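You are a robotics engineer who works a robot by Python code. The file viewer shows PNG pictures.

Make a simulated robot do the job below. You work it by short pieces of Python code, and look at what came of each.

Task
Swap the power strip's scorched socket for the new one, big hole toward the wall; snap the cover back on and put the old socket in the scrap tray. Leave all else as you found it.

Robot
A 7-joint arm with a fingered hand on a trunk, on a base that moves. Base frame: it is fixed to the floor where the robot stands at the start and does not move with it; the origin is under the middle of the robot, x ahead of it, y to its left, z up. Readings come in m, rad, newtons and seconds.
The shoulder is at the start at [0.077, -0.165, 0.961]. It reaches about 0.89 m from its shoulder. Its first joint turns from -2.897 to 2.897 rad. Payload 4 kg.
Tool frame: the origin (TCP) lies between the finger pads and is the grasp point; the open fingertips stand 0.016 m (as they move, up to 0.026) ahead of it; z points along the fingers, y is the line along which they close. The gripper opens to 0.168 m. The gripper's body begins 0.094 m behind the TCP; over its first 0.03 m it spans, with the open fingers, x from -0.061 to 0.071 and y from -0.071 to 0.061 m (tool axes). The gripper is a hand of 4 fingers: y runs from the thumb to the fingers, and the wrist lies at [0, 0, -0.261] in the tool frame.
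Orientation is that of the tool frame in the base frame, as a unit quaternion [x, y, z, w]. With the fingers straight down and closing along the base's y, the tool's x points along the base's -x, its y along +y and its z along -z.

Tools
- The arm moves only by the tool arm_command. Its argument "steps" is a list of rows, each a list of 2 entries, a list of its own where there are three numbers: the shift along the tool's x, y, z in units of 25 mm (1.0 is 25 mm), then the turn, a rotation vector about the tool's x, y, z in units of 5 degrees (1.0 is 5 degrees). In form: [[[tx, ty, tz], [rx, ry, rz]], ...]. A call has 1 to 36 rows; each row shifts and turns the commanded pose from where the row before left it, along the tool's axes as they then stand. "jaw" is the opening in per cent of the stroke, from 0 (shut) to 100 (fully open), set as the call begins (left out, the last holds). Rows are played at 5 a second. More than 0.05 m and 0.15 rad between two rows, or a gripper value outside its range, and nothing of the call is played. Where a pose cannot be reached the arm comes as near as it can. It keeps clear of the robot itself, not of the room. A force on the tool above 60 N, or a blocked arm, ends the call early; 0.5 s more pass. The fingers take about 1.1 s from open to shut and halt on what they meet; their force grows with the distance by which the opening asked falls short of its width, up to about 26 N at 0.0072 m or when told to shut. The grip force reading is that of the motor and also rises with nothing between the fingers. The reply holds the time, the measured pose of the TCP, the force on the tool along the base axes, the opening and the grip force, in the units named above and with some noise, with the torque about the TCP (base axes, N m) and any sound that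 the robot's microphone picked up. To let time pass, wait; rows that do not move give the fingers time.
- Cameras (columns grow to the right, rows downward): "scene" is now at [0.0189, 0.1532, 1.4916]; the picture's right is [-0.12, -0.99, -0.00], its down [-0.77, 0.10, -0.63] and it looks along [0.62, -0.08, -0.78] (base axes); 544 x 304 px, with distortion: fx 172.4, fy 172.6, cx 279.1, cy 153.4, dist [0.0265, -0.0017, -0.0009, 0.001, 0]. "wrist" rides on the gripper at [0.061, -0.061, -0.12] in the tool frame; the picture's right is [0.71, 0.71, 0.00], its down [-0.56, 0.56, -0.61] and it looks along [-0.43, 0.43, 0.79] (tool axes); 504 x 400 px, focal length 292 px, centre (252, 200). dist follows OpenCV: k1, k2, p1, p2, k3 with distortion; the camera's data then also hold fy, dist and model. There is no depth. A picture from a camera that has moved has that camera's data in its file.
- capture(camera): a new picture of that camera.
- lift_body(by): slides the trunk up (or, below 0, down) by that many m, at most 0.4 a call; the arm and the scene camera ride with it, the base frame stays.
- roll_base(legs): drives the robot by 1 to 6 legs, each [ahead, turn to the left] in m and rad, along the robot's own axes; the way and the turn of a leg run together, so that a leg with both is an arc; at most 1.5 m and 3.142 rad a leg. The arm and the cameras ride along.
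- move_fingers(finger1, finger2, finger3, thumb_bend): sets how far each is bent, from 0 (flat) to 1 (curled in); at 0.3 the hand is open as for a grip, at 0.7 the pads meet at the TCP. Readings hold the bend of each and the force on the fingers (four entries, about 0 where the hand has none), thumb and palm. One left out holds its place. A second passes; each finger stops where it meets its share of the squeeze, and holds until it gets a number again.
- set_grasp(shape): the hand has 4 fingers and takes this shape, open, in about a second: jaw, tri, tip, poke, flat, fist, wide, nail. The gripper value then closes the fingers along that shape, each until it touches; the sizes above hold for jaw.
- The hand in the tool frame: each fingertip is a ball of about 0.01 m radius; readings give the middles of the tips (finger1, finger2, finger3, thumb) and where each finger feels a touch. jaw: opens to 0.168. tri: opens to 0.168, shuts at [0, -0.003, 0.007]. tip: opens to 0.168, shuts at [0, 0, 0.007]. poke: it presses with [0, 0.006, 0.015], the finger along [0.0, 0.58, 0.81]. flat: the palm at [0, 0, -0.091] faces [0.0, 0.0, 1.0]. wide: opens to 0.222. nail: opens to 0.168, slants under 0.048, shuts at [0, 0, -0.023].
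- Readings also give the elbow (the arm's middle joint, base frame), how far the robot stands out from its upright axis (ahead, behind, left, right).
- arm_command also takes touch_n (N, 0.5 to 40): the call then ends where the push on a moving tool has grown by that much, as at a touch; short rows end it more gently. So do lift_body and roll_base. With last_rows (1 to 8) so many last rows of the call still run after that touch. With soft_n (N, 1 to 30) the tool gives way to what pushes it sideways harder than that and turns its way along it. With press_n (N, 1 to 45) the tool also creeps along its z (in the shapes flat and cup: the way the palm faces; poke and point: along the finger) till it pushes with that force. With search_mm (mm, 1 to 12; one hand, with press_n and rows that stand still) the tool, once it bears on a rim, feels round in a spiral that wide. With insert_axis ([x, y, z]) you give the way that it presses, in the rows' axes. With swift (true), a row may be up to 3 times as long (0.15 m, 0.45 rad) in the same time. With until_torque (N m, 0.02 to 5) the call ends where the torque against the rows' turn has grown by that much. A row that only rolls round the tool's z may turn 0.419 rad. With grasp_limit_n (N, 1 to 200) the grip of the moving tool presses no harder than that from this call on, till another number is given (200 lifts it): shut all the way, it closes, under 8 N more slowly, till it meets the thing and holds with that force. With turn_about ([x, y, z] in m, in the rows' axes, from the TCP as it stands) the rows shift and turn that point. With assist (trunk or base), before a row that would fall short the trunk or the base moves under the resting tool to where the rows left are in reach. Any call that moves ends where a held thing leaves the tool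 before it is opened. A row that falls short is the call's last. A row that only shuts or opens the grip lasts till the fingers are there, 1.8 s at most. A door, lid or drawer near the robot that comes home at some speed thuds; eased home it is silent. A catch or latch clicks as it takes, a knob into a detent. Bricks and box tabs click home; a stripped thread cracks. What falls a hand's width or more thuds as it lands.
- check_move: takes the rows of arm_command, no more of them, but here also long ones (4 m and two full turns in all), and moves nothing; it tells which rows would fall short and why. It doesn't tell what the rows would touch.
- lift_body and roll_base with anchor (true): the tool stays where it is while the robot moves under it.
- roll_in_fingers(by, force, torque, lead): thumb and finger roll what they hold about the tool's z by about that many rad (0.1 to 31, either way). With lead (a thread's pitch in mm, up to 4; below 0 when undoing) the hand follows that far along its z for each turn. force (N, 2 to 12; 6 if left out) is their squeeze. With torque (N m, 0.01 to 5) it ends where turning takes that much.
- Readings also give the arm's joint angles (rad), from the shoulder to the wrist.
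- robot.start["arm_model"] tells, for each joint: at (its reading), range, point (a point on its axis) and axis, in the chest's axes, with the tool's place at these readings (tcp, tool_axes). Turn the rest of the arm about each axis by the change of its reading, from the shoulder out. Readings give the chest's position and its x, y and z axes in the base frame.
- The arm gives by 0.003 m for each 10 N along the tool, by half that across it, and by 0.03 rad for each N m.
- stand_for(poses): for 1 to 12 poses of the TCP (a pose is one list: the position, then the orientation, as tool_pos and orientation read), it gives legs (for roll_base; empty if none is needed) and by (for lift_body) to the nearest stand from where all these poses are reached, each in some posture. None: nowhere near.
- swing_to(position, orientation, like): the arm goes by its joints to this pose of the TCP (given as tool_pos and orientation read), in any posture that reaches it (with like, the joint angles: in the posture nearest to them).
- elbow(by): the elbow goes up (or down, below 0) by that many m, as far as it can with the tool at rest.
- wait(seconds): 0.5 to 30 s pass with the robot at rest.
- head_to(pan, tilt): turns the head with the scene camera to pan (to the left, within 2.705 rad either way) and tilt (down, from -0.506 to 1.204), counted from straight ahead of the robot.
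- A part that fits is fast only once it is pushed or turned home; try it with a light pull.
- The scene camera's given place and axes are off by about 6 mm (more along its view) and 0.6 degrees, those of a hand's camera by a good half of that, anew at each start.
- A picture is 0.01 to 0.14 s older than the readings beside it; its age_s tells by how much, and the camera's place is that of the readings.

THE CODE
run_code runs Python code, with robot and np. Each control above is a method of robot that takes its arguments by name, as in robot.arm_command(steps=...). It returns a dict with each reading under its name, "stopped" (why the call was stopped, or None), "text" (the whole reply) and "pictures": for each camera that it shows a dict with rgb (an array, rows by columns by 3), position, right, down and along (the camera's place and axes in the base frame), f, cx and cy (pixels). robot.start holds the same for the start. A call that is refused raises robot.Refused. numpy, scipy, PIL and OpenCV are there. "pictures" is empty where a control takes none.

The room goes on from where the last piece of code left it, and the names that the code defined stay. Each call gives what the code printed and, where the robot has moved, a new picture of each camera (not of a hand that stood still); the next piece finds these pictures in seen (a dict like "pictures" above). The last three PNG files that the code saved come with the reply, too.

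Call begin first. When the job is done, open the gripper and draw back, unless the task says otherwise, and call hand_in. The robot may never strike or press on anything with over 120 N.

Request:
begin()

```text
The code runs in /workdir/runs/start0.
time: 0.0
tool_pos: [0.3594, -0.303, 1.0131]
orientation: [0.0, 1.0, 0.001, 0.0]
force: [-0.1, -0.5, 0.0]
moment: [-0.01, 0.02, -0.02]
gripper_width: 0.1679
finger_force: 0.0
shape: jaw
bend: [0.3, 0.3, 0.3, 0.3]
finger forces: [0.0, 0.1, 0.0, 0.0, 0.1, 0.1]
fingertips: [[0.0929, 0.0008, 0.0068], [0.0005, 0.0932, 0.0076], [-0.0929, -0.0002, 0.0068], [0.0008, -0.0932, 0.0071]]
joint angles: [1.47, -1.011, -0.033, 1.831, -0.003, 1.344, -2.025]
elbow: [0.1008, -0.1796, 1.3045]
trunk travel left (down, up): [-0.525, 0.065]
robot x, y, heading: [0.0001, 0.0003, 0.004]
stands out: [0.464, 0.255, 0.267, 0.409]
chest position: [-0.0, -0.0007, 1.0412]
chest axes: [[1.0, 0.0, 0.0], [0.0, 1.0, 0.0001], [0.0, -0.0001, 1.0]]
head pan, tilt: [-0.124, 0.894]
at 0 s; pictures: scene, wrist
```

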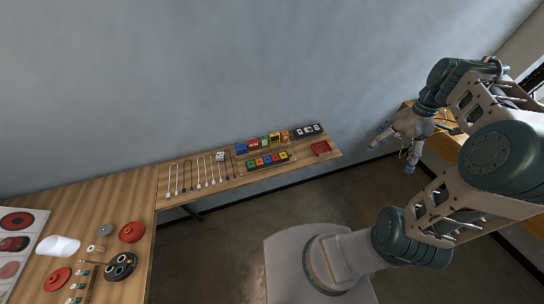

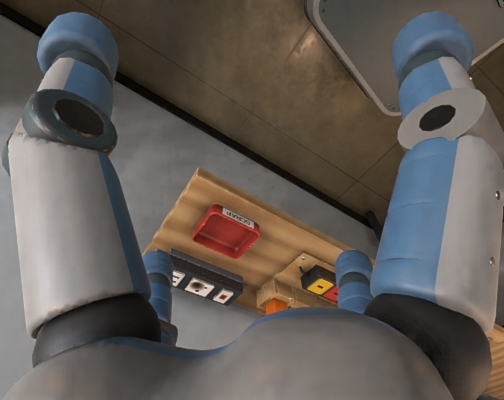

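```python
from PIL import Image
import cv2
print(robot.start.keys())
for k,v in robot.start['pictures'].items():
    print(k,{a:(b if a!='rgb' else b.shape) for a,b in v.items()})
print(robot.start['arm_model'])
def save(p,name,crop=None,s=3):
    im=p['rgb'] if isinstance(p,dict) else p
    if crop is not None:
        x0,y0,x1,y1=crop; im=im[y0:y1,x0:x1]
    im=cv2.resize(im,None,fx=s,fy=s,interpolation=cv2.INTER_CUBIC)
    Image.fromarray(im).save(name)
save(robot.start['pictures']['scene'],'a.png',(150,100,360,220),6)
save(robot.start['pictures']['wrist'],'b.png',(120,150,380,340),5)
```

```text
dict_keys(['stopped', 'text', 'time', 'tool_pos', 'orientation', 'force', 'moment', 'gripper_width', 'finger_force', 'shape', 'bend', 'finger forces', 'fingertips', 'joint angles', 'elbow', 'trunk travel left (down, up)', 'robot x, y, heading', 'stands out', 'chest position', 'chest axes', 'head pan, tilt', 'pictures', 'arm_model'])
scene {'position': array([0.0189, 0.1532, 1.4916]), 'right': array([-1.233e-01, -9.924e-01, -1.000e-04]), 'down': array([-0.7735,  0.0962, -0.6264]), 'along': array([ 0.6217, -0.0772, -0.7795]), 'f': 172.4, 'cx': 279.1, 'cy': 153.4, 'fy': 172.6, 'dist': array([ 0.0265, -0.0017, -0.0009,  0.001 ,  0.    ]), 'model': 'radial', 'age_s': 0.037, 'rgb': (304, 544, 3)}
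wrist {'position': array([ 0.2971, -0.3651,  1.1353]), 'right': array([-7.077e-01,  7.065e-01,  3.000e-04]), 'down': array([0.5572, 0.5579, 0.6151]), 'along': array([ 0.4344,  0.4355, -0.7885]), 'f': 292.5, 'cx': 252.0, 'cy': 200.0, 'age_s': 0.022, 'rgb': (400, 504, 3)}
{'at': [1.46939, -1.01124, -0.03386, 1.83137, -0.00419, 1.34408, -2.02493], 'range': [[-2.86234, 2.86234], [-2.35619, 2.35619], [-1.46608, 2.05949], [0.03491, 2.56563], [-1.46608, 1.46608], [-2.00713, 2.00713], [-3.00197, 3.00197]], 'point': [[0.06, 0.0001, -0.1597], [0.0768, -0.1651, -0.0797], [0.0768, -0.1651, 0.0001], [0.1011, -0.177, 0.2634], [0.2932, -0.2718, 0.2509], [0.3588, -0.3038, 0.2341], [0.3588, -0.3037, 0.1641]], 'axis': [[0.0, -0.0001, -1.0], [0.0, -0.0001, -1.0], [0.4423, 0.8969, -0.0001], [0.4423, 0.8969, -0.0001], [-0.2016, 0.0993, -0.9744], [0.4386, 0.8987, 0.0009], [0.0004, 0.0008, -1.0]], 'slides': [False, False, False, False, False, False, False], 'tcp': [0.3589, -0.3036, -0.0267], 'tool_axes': [[-1.0, -0.0001, -0.0004], [-0.0001, 1.0, 0.0008], [0.0004, 0.0008, -1.0]]}
at 0 s; pictures: a.png, b.png
```

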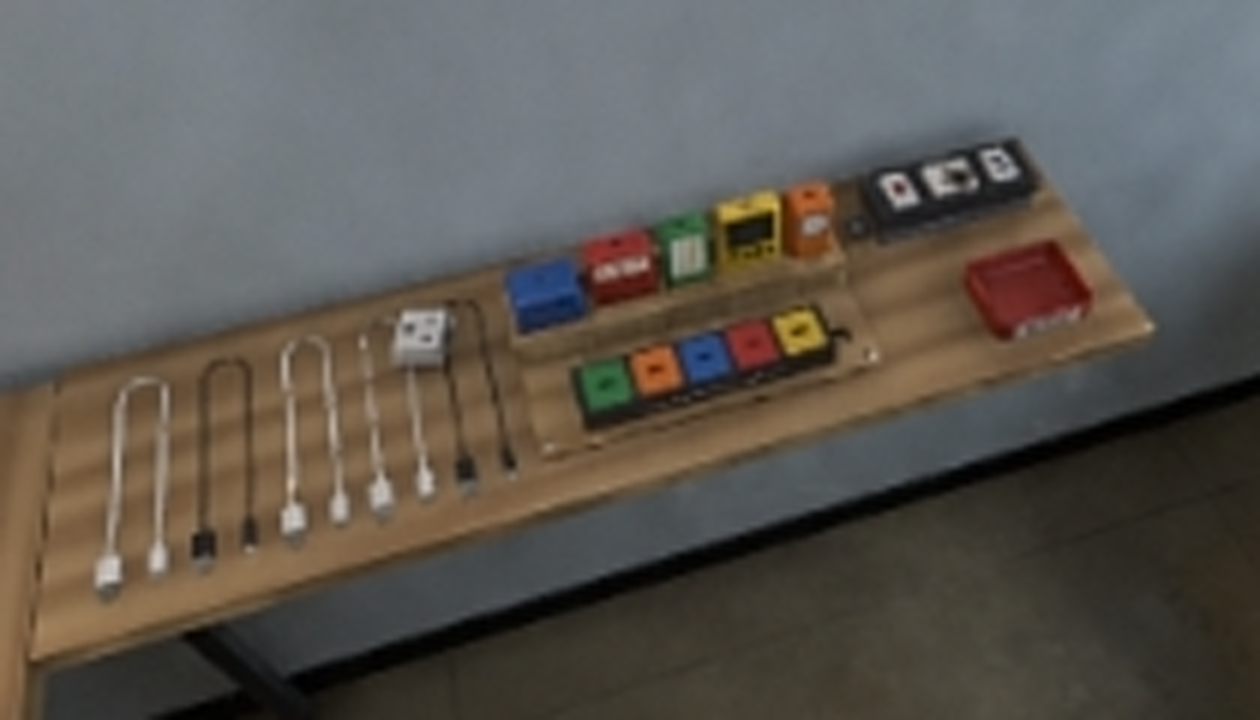

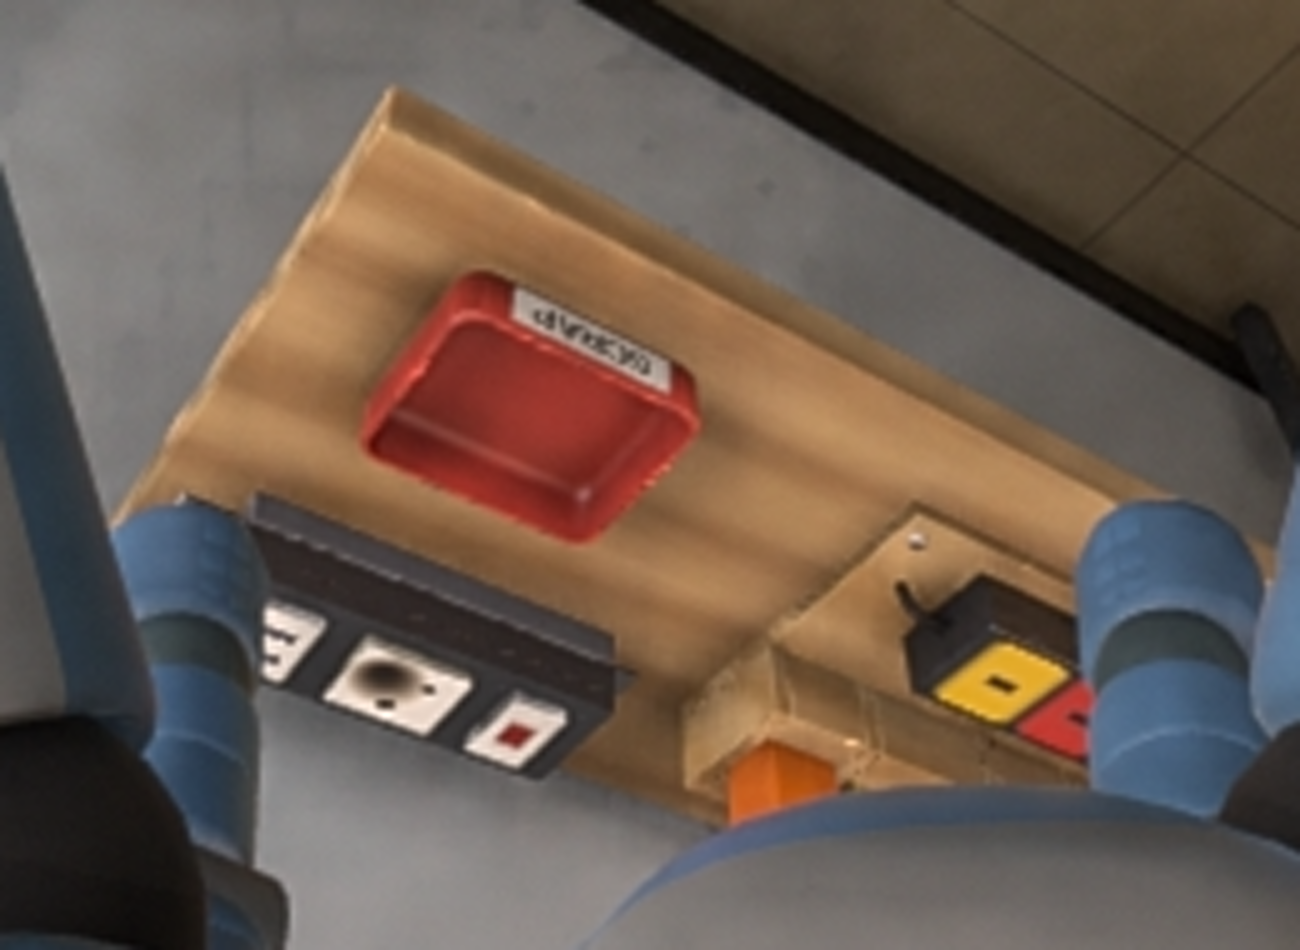

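```python
from scipy.spatial.transform import Rotation as R
def ray(p,u,v):
    if 'dist' in p:
        K=np.array([[p['f'],0,p['cx']],[0,p['fy'],p['cy']],[0,0,1]])
        x,y=cv2.undistortPoints(np.array([[[u,v]]],float),K,np.array(p['dist'],float))[0,0]
    else:
        x,y=(u-p['cx'])/p['f'],(v-p['cy'])/p['f']
    d=np.array(p['along'])+x*np.array(p['right'])+y*np.array(p['down'])
    return np.array(p['position']),d/np.linalg.norm(d)
def tri(obs):
    A=np.zeros((3,3));b=np.zeros(3);rs=[]
    for p,u,v in obs:
        o,d=ray(p,u,v);M=np.eye(3)-np.outer(d,d);A+=M;b+=M@o;rs.append((o,M))
    X=np.linalg.solve(A,b)
    return X,[float(np.linalg.norm(M@(X-o))) for o,M in rs]
def onz(p,u,v,z):
    o,d=ray(p,u,v);return o+d*(z-o[2])/d[2]
def proj(p,X):
    X=np.atleast_2d(X)-np.array(p['position'])
    c=np.stack([X@p['right'],X@p['down'],X@p['along']],1)
    if 'dist' in p:
        K=np.array([[p['f'],0,p['cx']],[0,p['fy'],p['cy']],[0,0,1]])
        return cv2.projectPoints(c,np.zeros(3),np.zeros(3),K,np.array(p['dist'],float))[0][:,0]
    return np.stack([p['cx']+p['f']*c[:,0]/c[:,2],p['cy']+p['f']*c[:,1]/c[:,2]],1)
np.set_printoptions(precision=4,suppress=True,linewidth=160)
S0=robot.start['pictures']['scene'];W0=robot.start['pictures']['wrist']
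print('socket',tri([(S0,308,129.7),(W0,199.6,287)]))
print('corner',tri([(S0,150+1152/6,100+325/6),(W0,120+388/5,150+125/5)]))
print('yellow',tri([(S0,150+800/6,100+330/6),(W0,120+1000/5,150+684/5)]))
print('switch',tri([(S0,150+899/6,100+188/6),(W0,120+515/5,150+735/5)]))
```

```text
socket (array([ 0.7113, -0.099 ,  0.8008]), [0.008220837064893495, 0.008220837064893198])
corner (array([ 0.5368, -0.2497,  0.7668]), [0.010802484639750769, 0.010802484639750922])
yellow (array([0.5476, 0.0649, 0.7999]), [0.00780701510202625, 0.00780701510202639])
switch (array([ 0.6997, -0.049 ,  0.8049]), [0.008418624035935459, 0.008418624035935438])
at 0 s; pictures: none, as the robot has not moved
```

```python
for n,(u,v,z) in dict(rearR=(1020,138,.765),rearL=(55,385,.765),frontL=(30,660,.765),frontR=(1152,325,.765),new=(420,328,.79),tray=(1030,285,.78),orange=(808,192,.86),blue=(545,275,.84)).items():
    print(n,onz(S0,150+u/6,100+v/6,z))
last=robot.start
def upd(r):
    global last
    if 'tool_pos' in r: last=r
    return r
def pose():
    return np.array(last['tool_pos']),R.from_quat(last['orientation'])
def rows_to(p0,R0,p1,R1,step=0.02,rstep=0.1,n=None):
    p0=np.array(p0,float);p1=np.array(p1,float)
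    rv=(R0.inv()*R1).as_rotvec()
    if n is None: n=max(1,int(np.ceil(max(np.linalg.norm(p1-p0)/step,np.linalg.norm(rv)/rstep))))
    rows=[];Rc=R0
    for i in range(n):
        t=Rc.inv().apply((p1-p0)/n)
        rows.append([(t/0.025).tolist(),(np.degrees(rv/n)/5).tolist()])
        Rc=Rc*R.from_rotvec(rv/n)
    return rows
def brief(r):
    keys=['time','tool_pos','force','moment','gripper_width','finger_force']
    s=' '.join(f"{k}={r.get(k)}" for k in keys)
    print(s,'| stopped:',r.get('stopped'))
    for l in r['text'].split('\n'):
        if not any(l.startswith(k) for k in ['time','tool_pos','orientation','force','moment','gripper_width','finger_force','shape','bend','finger forces','fingertips','joint angles','elbow','trunk travel','robot x','stands out','chest','head pan']):
            print('   >',l)
def move(p1,R1=None,step=0.02,rstep=0.1,quiet=False,**kw):
    p0,R0=pose()
    if R1 is None: R1=R0
    rows=rows_to(p0,R0,p1,R1,step,rstep)
    for i in range(0,len(rows),36):
        r=upd(robot.arm_command(steps=rows[i:i+36],**kw))
        if r['stopped']: break
    if not quiet or r['stopped']: brief(r)
    return r
def check(p1,R1=None):
    p0,R0=pose()
    if R1 is None: R1=R0
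    rows=rows_to(p0,R0,p1,R1,0.04,0.14)
    r=robot.check_move(steps=rows[:36]);print(r['text']);return r
DOWN=R.from_quat([0,1,0,0])
def Rz(deg): return R.from_euler('z',deg,degrees=True)
r=robot.stand_for(poses=[[0.71,-0.1,0.80,0,1,0,0],[0.71,-0.1,0.95,0,1,0,0],[0.65,0.35,0.79,0,1,0,0]]);print(r['text'])
check([0.6,-0.12,0.98])
```

```text
rearR [ 0.8092 -0.2035  0.765 ]
rearL [0.6036 0.6968 0.765 ]
frontL [0.3581 0.6409 0.765 ]
frontR [ 0.5514 -0.2528  0.765 ]
new [0.6078 0.3885 0.79  ]
tray [ 0.5986 -0.1517  0.78  ]
orange [0.661  0.0442 0.86  ]
blue [0.6106 0.2734 0.84  ]
legs: [[0.0, 0.588], [0.2704, 0.0], [0.0, -0.588]]
by: 0.0
every row is in reach
fingertips at the last pose, as now bent (base frame): [[0.507, -0.12, 0.974], [0.6, -0.027, 0.974], [0.693, -0.12, 0.974], [0.6, -0.213, 0.974]]
at 0 s; pictures: scene, wrist
```

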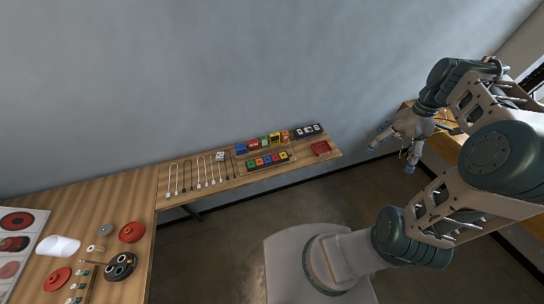

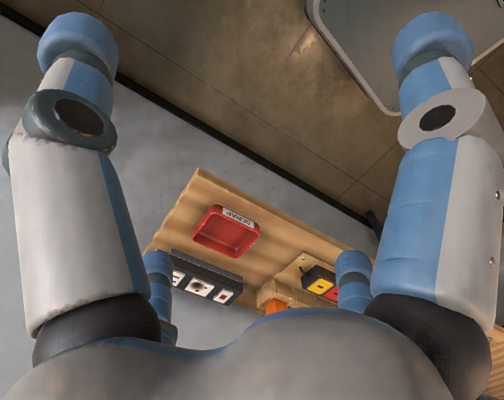

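```python
r=move([0.6,-0.15,0.94],DOWN,step=0.03)
print(r['text'])
W1=robot.capture(camera='wrist')['pictures']['wrist']
save(W1,'a.png',None,2)
```

```text
time=2.5 tool_pos=[0.5996, -0.1512, 0.9393] force=[-0.2, 0.1, -0.1] moment=[0.02, 0.01, 0.02] gripper_width=0.1679 finger_force=0.0 | stopped: None
   > joints allow a turn about the tool's z of: [4.712, -1.396]
time: 2.5
tool_pos: [0.5996, -0.1512, 0.9393]
orientation: [0.0, 1.0, 0.001, 0.0]
force: [-0.2, 0.1, -0.1]
moment: [0.02, 0.01, 0.02]
gripper_width: 0.1679
finger_force: 0.0
shape: jaw
bend: [0.3, 0.3, 0.3, 0.3]
finger forces: [0.0, 0.1, 0.0, 0.1, 0.0, 0.0]
fingertips: [[0.0929, 0.0008, 0.0068], [0.0005, 0.0932, 0.0076], [-0.0929, -0.0002, 0.0068], [0.0008, -0.0932, 0.0071]]
joint angles: [0.894, -0.841, 0.483, 1.407, -0.002, 1.253, -1.62]
elbow: [0.3199, -0.1362, 1.2575]
joints allow a turn about the tool's z of: [4.712, -1.396]
trunk travel left (down, up): [-0.525, 0.065]
robot x, y, heading: [0.0001, 0.0003, 0.004]
stands out: [0.705, 0.255, 0.267, 0.267]
chest position: [-0.0002, -0.0008, 1.0412]
chest axes: [[1.0, 0.0, 0.0001], [0.0, 1.0, 0.0002], [-0.0001, -0.0002, 1.0]]
head pan, tilt: [-0.124, 0.894]
at 3 s; pictures: scene, wrist, a.png
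```

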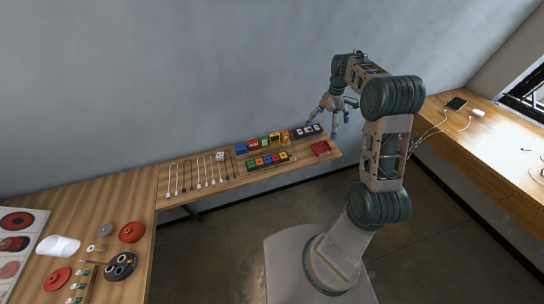

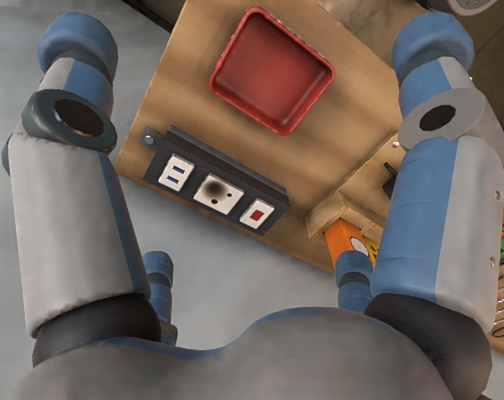

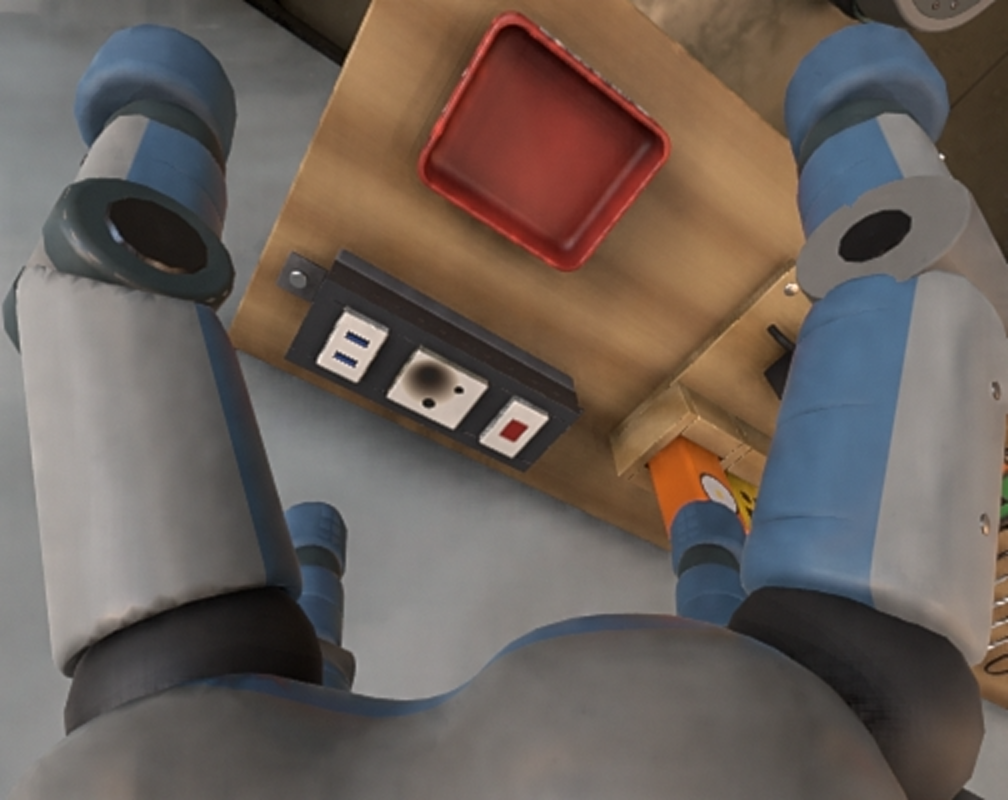

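```python
save(W1,'a.png',(125,110,305,250),7)
print('bighole',tri([(W1,428.5/2,402.5/2),(W0,120+386/5,150+704/5)]))
print('smallhole',tri([(W1,458.5/2,390/2),(W0,120+429/5,150+689/5)]))
print('switch',tri([(W1,513/2,430/2),(W0,120+515/5,150+735/5)]))
print('screw board',tri([(W1,791/2,289/2),(W0,120+917/5,150+541/5)]))
```

```text
bighole (array([ 0.7172, -0.0952,  0.7962]), [0.0003973569041886569, 0.0003973569041884768])
smallhole (array([ 0.6988, -0.0887,  0.7953]), [0.0002444478396317724, 0.0002444478396317302])
switch (array([ 0.6979, -0.0453,  0.7954]), [0.00018315897648550262, 0.00018315897648548223])
screw board (array([0.5326, 0.0107, 0.7627]), [0.00040201796358708985, 0.0004020179635871736])
at 3 s; pictures: a.png
```

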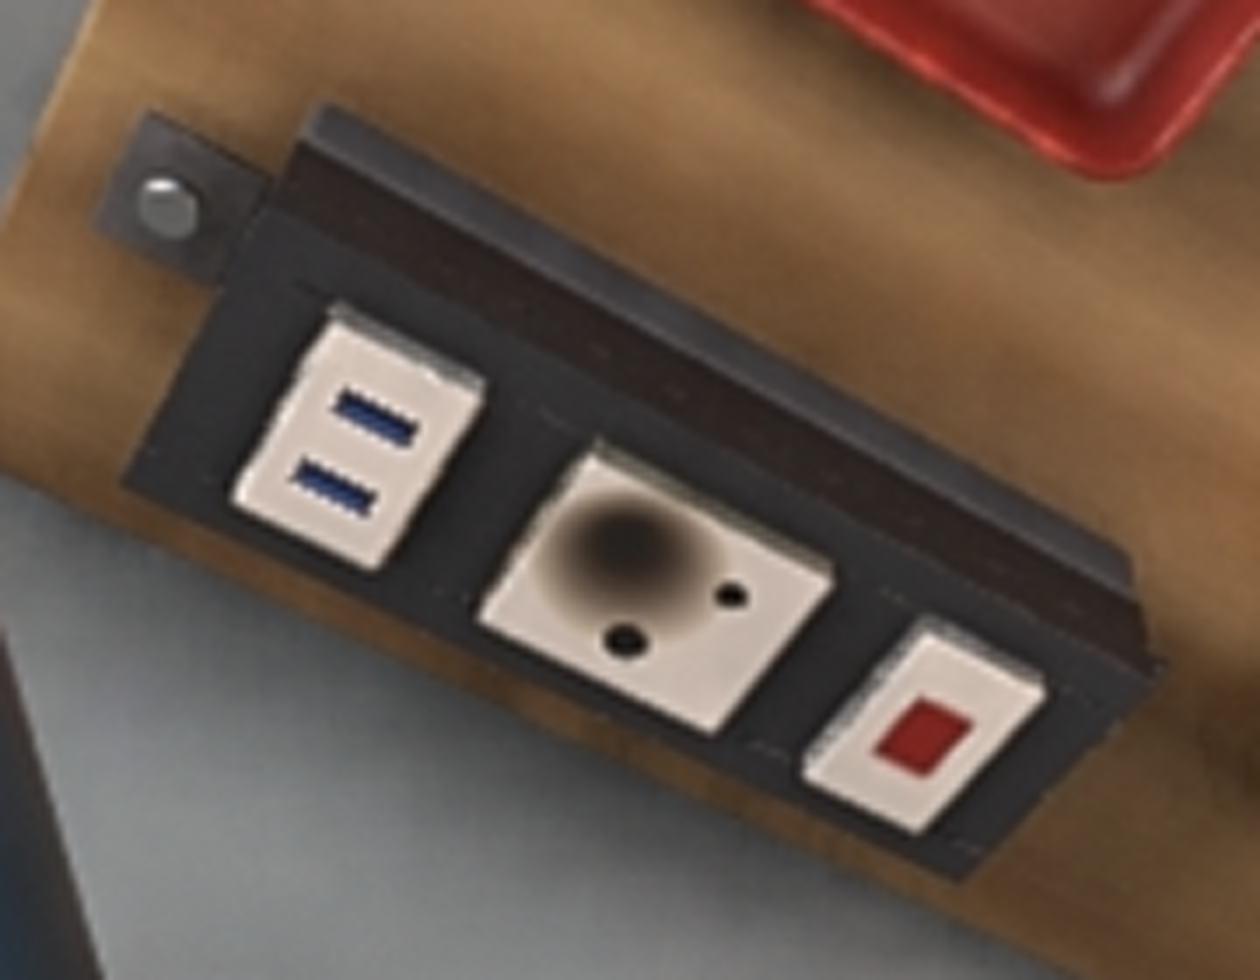

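```python
def c2(u,v,x0=125,y0=110,s=7): return (x0+u/s,y0+v/s)
for n,(u,v) in dict(rr=(122,485),rl=(962,882),fl=(1155,672),fr=(265,203)).items():
    print(n,onz(W1,*c2(u,v),0.793))
print('shelf rear', onz(W1,230/2,345/2,0.755),onz(W1,665/2,548/2,0.755))
r=move([0.40,-0.2,1.0],DOWN,step=0.03)
r=upd(robot.roll_base(legs=[[0,0.218],[0.15,0]]));print(r['text'])
```

```text
rr [ 0.7521 -0.1704  0.793 ]
rl [ 0.7191 -0.0129  0.793 ]
fl [ 0.6615 -0.0259  0.793 ]
fr [ 0.6954 -0.1824  0.793 ]
shelf rear [ 0.7974 -0.1939  0.755 ] [0.7234 0.1616 0.755 ]
time=4.6 tool_pos=[0.3997, -0.2003, 1.0021] force=[0.2, -0.1, 0.2] moment=[0.02, 0.01, 0.0] gripper_width=0.1679 finger_force=0.0 | stopped: None
   > joints allow a turn about the tool's z of: [5.061, -1.222]
time: 7.0
tool_pos: [0.5809, -0.0741, 1.0021]
orientation: [-0.109, 0.994, 0.002, 0.0]
force: [0.3, -0.2, 0.3]
moment: [0.03, 0.05, -0.02]
gripper_width: 0.1679
finger_force: 0.0
shape: jaw
bend: [0.3, 0.3, 0.3, 0.3]
finger forces: [0.1, 0.0, 0.1, 0.1, 0.0, 0.0]
fingertips: [[0.0929, 0.0008, 0.0068], [0.0005, 0.0932, 0.0076], [-0.0929, -0.0002, 0.0068], [0.0008, -0.0932, 0.0071]]
joint angles: [1.267, -1.122, -0.106, 1.946, -0.003, 1.302, -1.71]
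elbow: [0.2966, -0.0987, 1.305]
trunk travel left (down, up): [-0.524, 0.066]
robot x, y, heading: [0.1467, 0.0345, 0.219]
stands out: [0.506, 0.258, 0.267, 0.305]
chest position: [0.1475, 0.0325, 1.0403]
chest axes: [[0.976, 0.218, -0.0004], [-0.218, 0.976, 0.0001], [0.0004, 0.0, 1.0]]
head pan, tilt: [-0.124, 0.894]
at 7 s; pictures: scene, wrist
```

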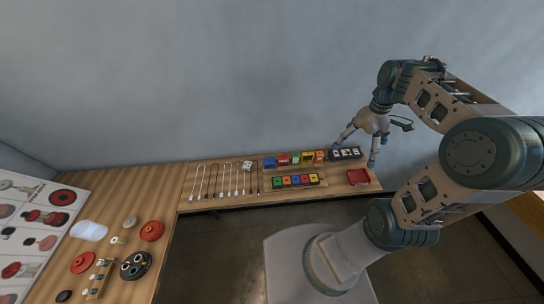

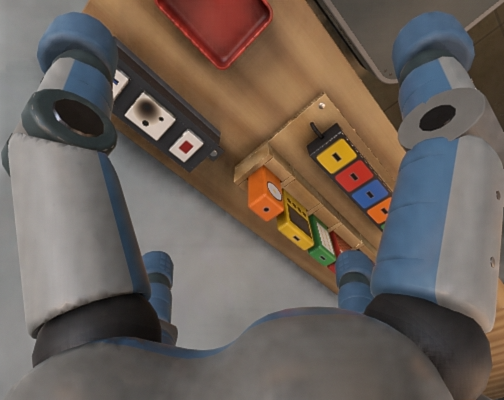

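```python
TH=0.207
N=np.array([np.cos(TH),np.sin(TH),0]);T=np.array([-np.sin(TH),np.cos(TH),0]);Z=np.array([0,0,1.])
def Wd(n,t,z): return n*N+t*T+z*Z
def Sh(p): p=np.array(p); return np.array([p@N,p@T,p[2]])
def Rt(deg): return R.from_euler('z',TH+np.radians(deg))*DOWN   # deg=0: tool y along +t ; deg=-90: tool y toward the wall
W2=seen['wrist'];S2=seen['scene']
def still(n=1): return [[[0,0,0],[0,0,0]]]*n
def hand(r): print(r['shape'],'w',r['gripper_width'],'bend',r['bend'],'tips',r['fingertips'],'ff',r['finger forces'])
r=move(Wd(0.52,-0.25,1.0),Rt(0),step=0.03)
imgs=[]
for sh in ['tip','nail','tri','jaw']:
    r=upd(robot.set_grasp(shape=sh));hand(r)
    for j in [45,25]:
        r=upd(robot.arm_command(steps=still(3),jaw=j));hand(r)
    imgs.append((robot.capture(camera='scene')['pictures']['scene']['rgb'],robot.capture(camera='wrist')['pictures']['wrist']['rgb']))
Image.fromarray(np.hstack([cv2.resize(a[60:200,330:450],None,fx=3,fy=3,interpolation=cv2.INTER_CUBIC) for a,b in imgs])).save('a.png')
Image.fromarray(np.vstack([np.hstack([imgs[0][1],imgs[1][1]]),np.hstack([imgs[2][1],imgs[3][1]])])).save('b.png')
```

```text
time=8.0 tool_pos=[0.5603, -0.1386, 0.9999] force=[0.6, -0.1, 0.7] moment=[0.01, -0.01, -0.01] gripper_width=0.1679 finger_force=0.0 | stopped: None
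   > joints allow a turn about the tool's z of: [5.411, -1.047]
tip w 0.1679 bend [0.07, 0.3, 0.07, 0.3] tips [[0.1199, -0.0002, -0.0104], [0.0005, 0.0932, 0.0076], [-0.1215, -0.0004, -0.0098], [0.0008, -0.0932, 0.0071]] ff [0.0, 0.0, 0.0, 0.1, 0.0, 0.1]
tip w 0.0756 bend [0.04, 0.52, 0.04, 0.52] tips [[0.124, 0.0001, -0.0134], [0.0002, 0.0464, 0.0055], [-0.1244, 0.0003, -0.0131], [0.0006, -0.0466, 0.0067]] ff [0.0, 0.0, 0.1, 0.0, 0.1, 0.0]
tip w 0.0428 bend [0.04, 0.61, 0.04, 0.6] tips [[0.124, 0.0001, -0.0134], [0.0003, 0.0303, 0.0059], [-0.1244, 0.0003, -0.0131], [-0.0003, -0.0306, 0.006]] ff [0.0, 0.0, 0.0, 0.1, 0.1, 0.0]
nail w 0.1666 bend [0.04, 0.31, 0.04, 0.29] tips [[0.1251, -0.0002, -0.0133], [0.0005, 0.0904, 0.0069], [-0.1251, -0.0002, -0.0135], [0.0004, -0.0918, 0.0071]] ff [0.1, 0.1, 0.0, 0.1, 0.0, 0.0]
nail w 0.0752 bend [0.04, 0.52, 0.04, 0.52] tips [[0.1233, 0.0002, -0.0132], [0.0001, 0.0473, 0.0065], [-0.1239, 0.0001, -0.0125], [-0.0004, -0.0468, 0.0074]] ff [0.0, 0.0, 0.1, 0.0, 0.0, 0.0]
nail w 0.0419 bend [0.04, 0.66, 0.04, 0.45] tips [[0.1233, 0.0002, -0.0132], [-0.0001, 0.0307, -0.023], [-0.1239, 0.0001, -0.0125], [0.0002, -0.0313, -0.023]] ff [0.0, 0.0, 0.1, 0.0, 0.1, 0.1]
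tri w 0.1659 bend [0.29, 0.32, 0.29, 0.31] tips [[0.0939, 0.0003, 0.0068], [0.0001, 0.0888, 0.0075], [-0.0948, -0.0001, 0.0062], [0.0006, -0.092, 0.0076]] ff [0.0, 0.0, 0.0, 0.1, 0.0, 0.1]
tri w 0.0752 bend [0.52, 0.52, 0.52, 0.52] tips [[0.0467, -0.0006, 0.0072], [-0.0007, 0.0473, 0.0068], [-0.0471, 0.0002, 0.0072], [0.0003, -0.0465, 0.0072]] ff [0.0, 0.0, 0.0, 0.0, 0.0, 0.1]
tri w 0.0418 bend [0.6, 0.6, 0.6, 0.6] tips [[0.0302, 0.0007, 0.007], [0.0002, 0.0299, 0.0075], [-0.0298, -0.0001, 0.0071], [-0.0001, -0.0303, 0.0061]] ff [0.0, 0.0, 0.1, 0.0, 0.1, 0.1]
jaw w 0.1675 bend [0.31, 0.31, 0.31, 0.3] tips [[0.0915, -0.0001, 0.0081], [-0.0002, 0.0916, 0.0078], [-0.0916, -0.0002, 0.0082], [0.0002, -0.0915, 0.0071]] ff [0.0, 0.0, 0.0, 0.0, 0.0, 0.0]
jaw w 0.0745 bend [0.52, 0.52, 0.52, 0.52] tips [[0.0469, -0.0004, 0.0072], [-0.0007, 0.0464, 0.0065], [-0.0461, 0.0, 0.0073], [0.0001, -0.0474, 0.0076]] ff [0.0, 0.1, 0.0, 0.0, 0.0, 0.0]
jaw w 0.0424 bend [0.6, 0.6, 0.6, 0.6] tips [[0.0299, 0.0003, 0.007], [0.0002, 0.0299, 0.007], [-0.0304, -0.0003, 0.0073], [0.0007, -0.0303, 0.006]] ff [0.0, 0.0, 0.1, 0.1, 0.0, 0.0]
at 28 s; pictures: scene, wrist, a.png, b.png
```

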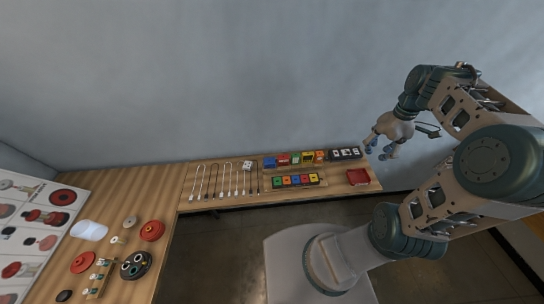

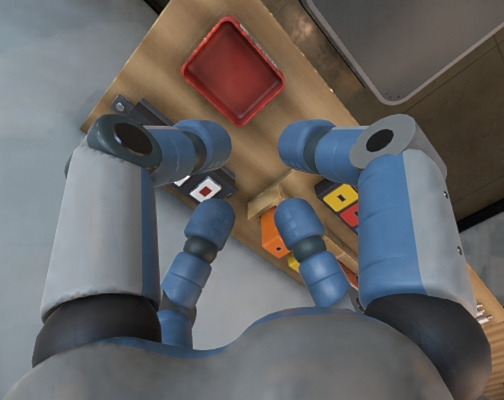

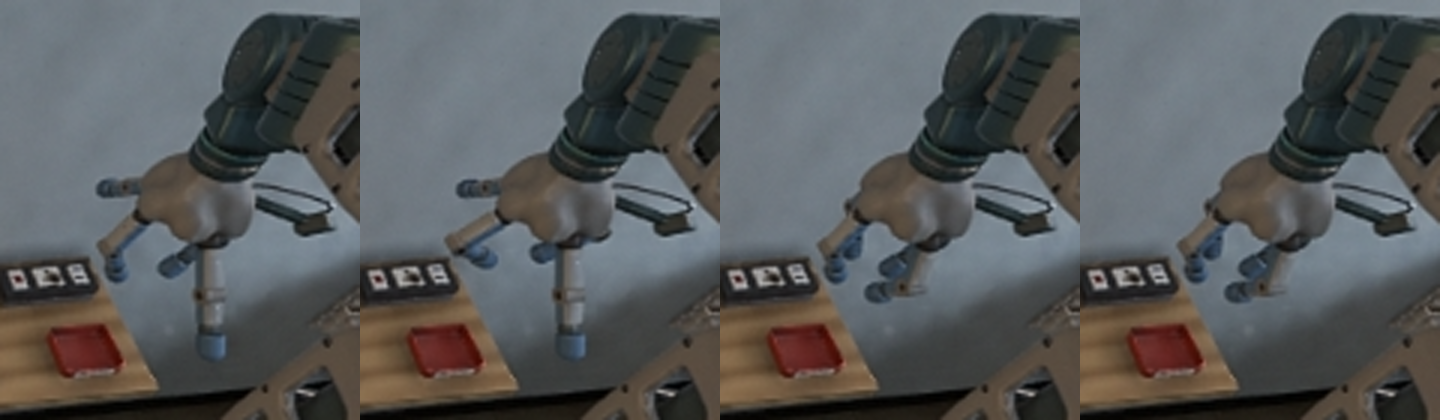

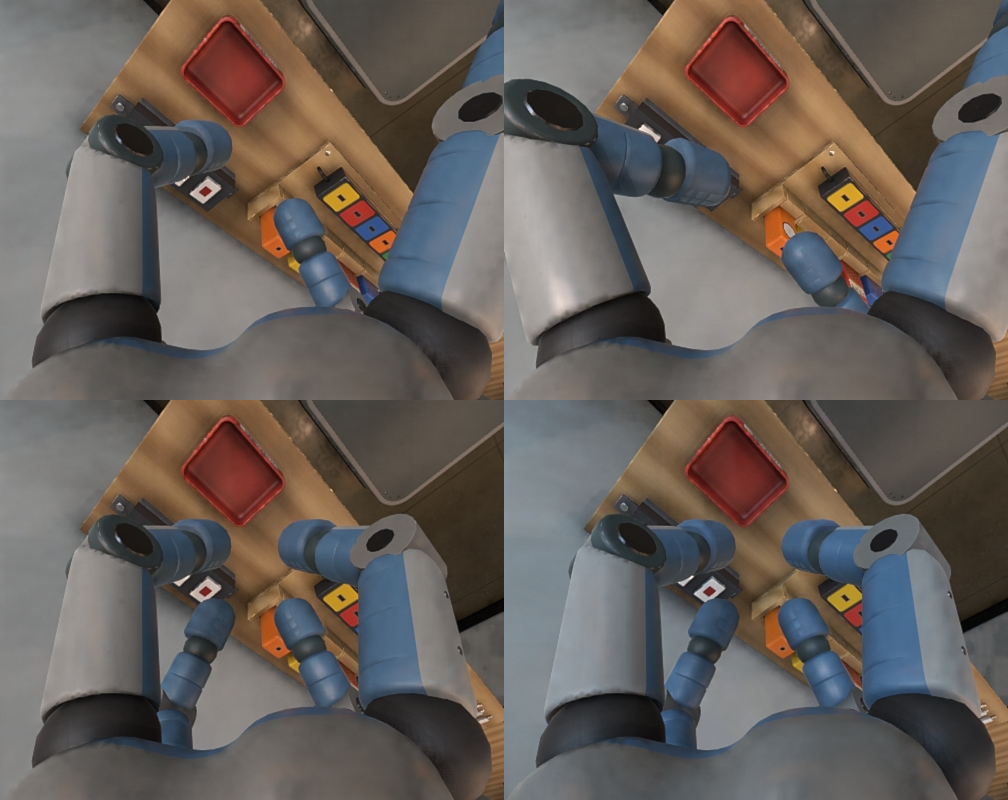

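```python
def cap(c='wrist'): return robot.capture(camera=c)['pictures'][c]
r=upd(robot.arm_command(steps=still(2),jaw=100))
r=move(Wd(0.585,-0.275,0.88),Rt(0),step=0.03);V1=cap()
r=move(Wd(0.575,-0.255,0.90),Rt(-45),step=0.03);V2=cap()
r=move(Wd(0.585,-0.245,0.90),Rt(-90),step=0.03);V3=cap()
save(V1,'a.png',None,2);save(V2,'b.png',None,2);save(V3,'c.png',None,2)
print(r['joint angles'])
```

```text
time=30.5 tool_pos=[0.6294, -0.1499, 0.8803] force=[0.0, -0.7, 0.3] moment=[0.01, -0.01, 0.0] gripper_width=0.1681 finger_force=0.0 | stopped: None
   > joints allow a turn about the tool's z of: [5.236, -1.047]
time=32.6 tool_pos=[0.6143, -0.1314, 0.9007] force=[0.1, -0.4, 0.8] moment=[0.01, 0.01, -0.02] gripper_width=0.1681 finger_force=0.1 | stopped: None
   > joints allow a turn about the tool's z of: [4.363, -1.92]
time=34.6 tool_pos=[0.6239, -0.1187, 0.9002] force=[-0.5, 0.2, 0.3] moment=[-0.02, -0.01, -0.02] gripper_width=0.1681 finger_force=0.1 | stopped: None
   > joints allow a turn about the tool's z of: [3.665, -2.793]
[1.143, -0.824, 0.112, 2.073, 0.005, 0.956, -0.312]
at 35 s; pictures: scene, wrist, a.png, b.png, c.png
```

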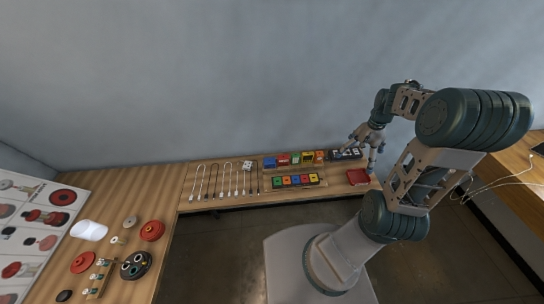

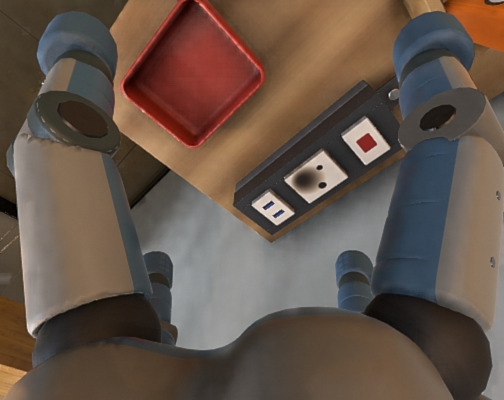

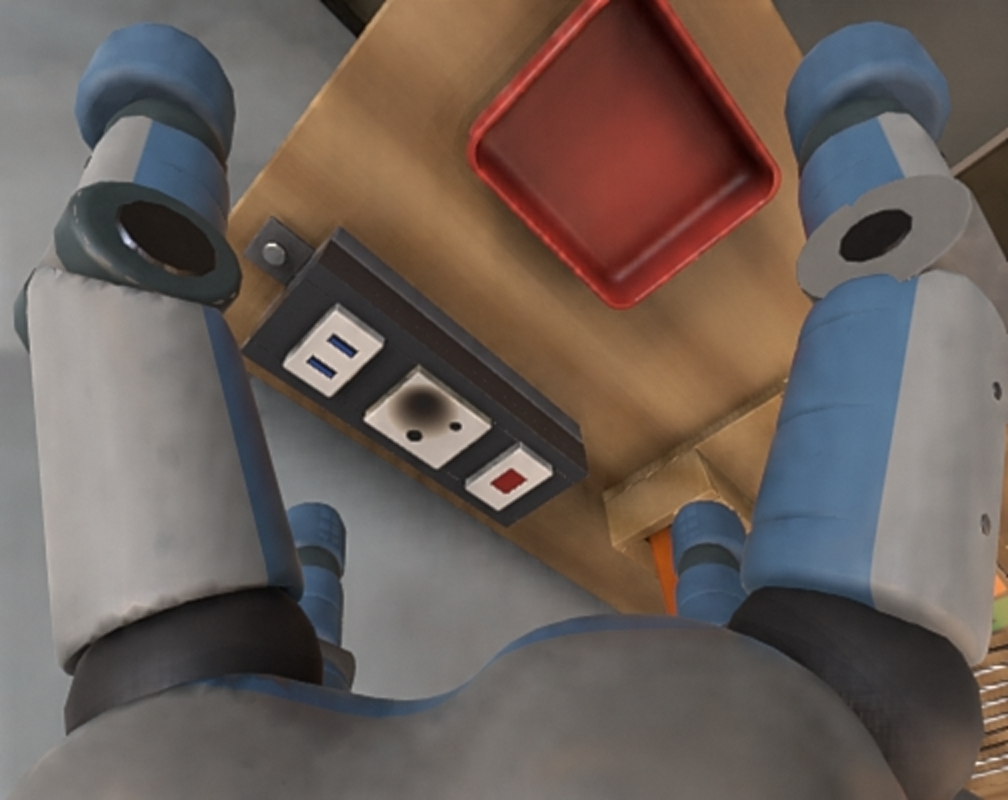

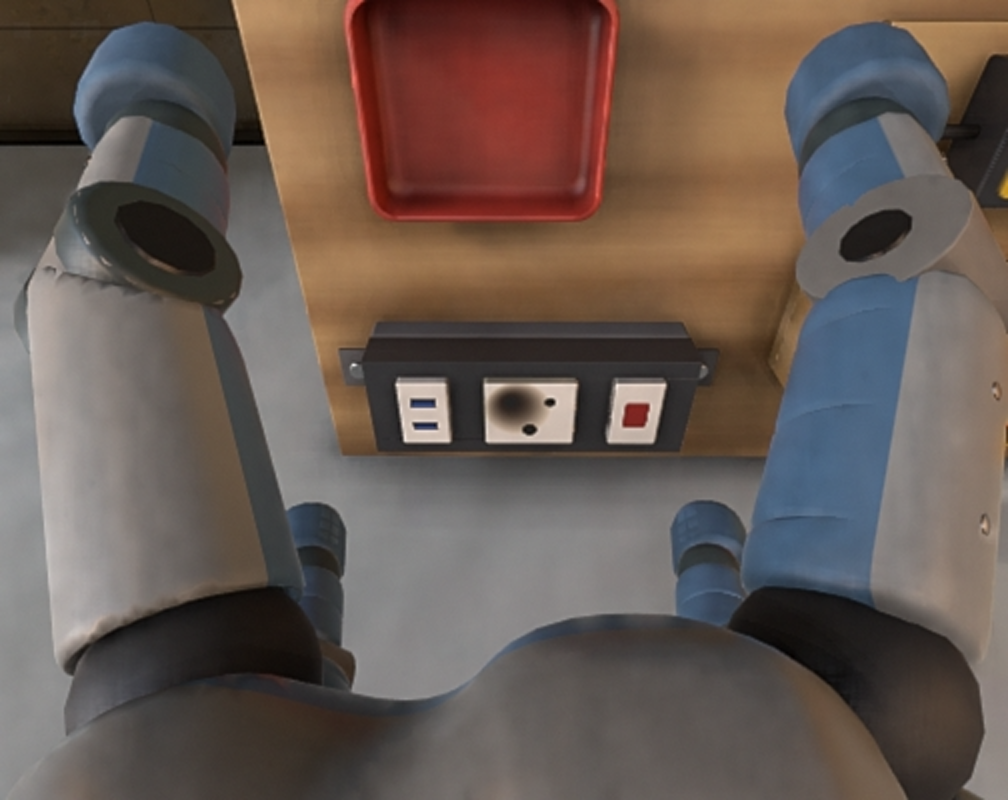

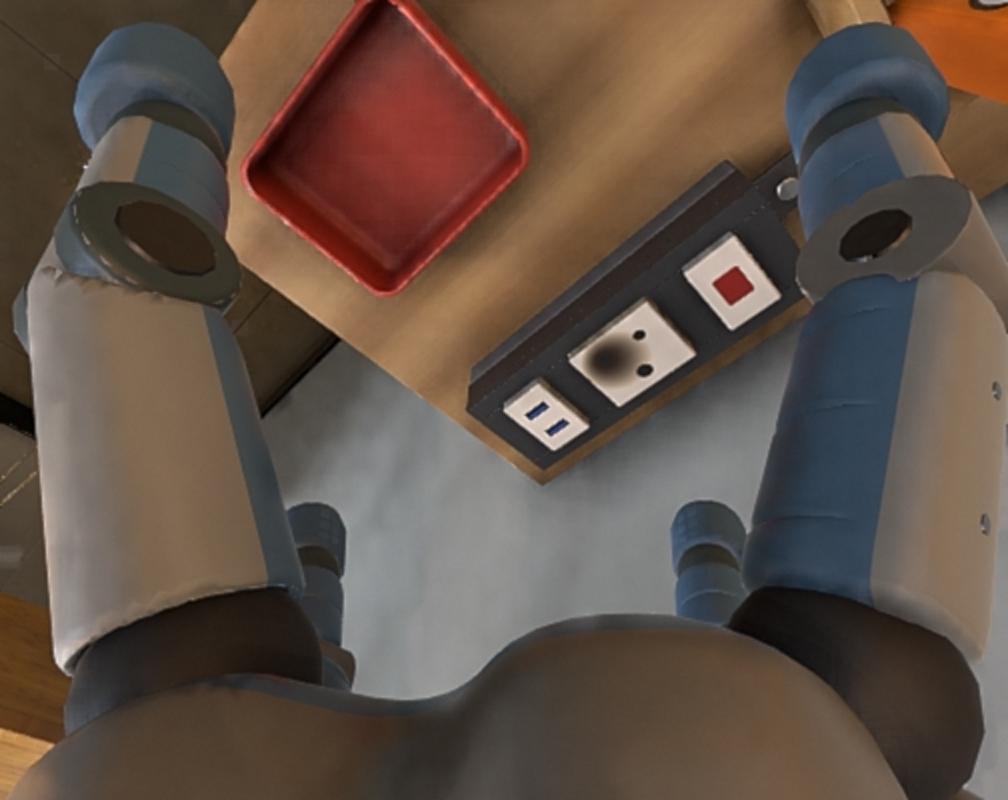

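```python
def gam(im,g=0.6): return (255*(im/255.)**g).astype(np.uint8)
save(gam(V1['rgb']),'a.png',(110,100,310,275),6)
save(gam(V2['rgb']),'b.png',(160,145,370,245),7)
save(gam(V3['rgb']),'c.png',(220,70,420,250),6)
```

```text
at 35 s; pictures: a.png, b.png, c.png
```

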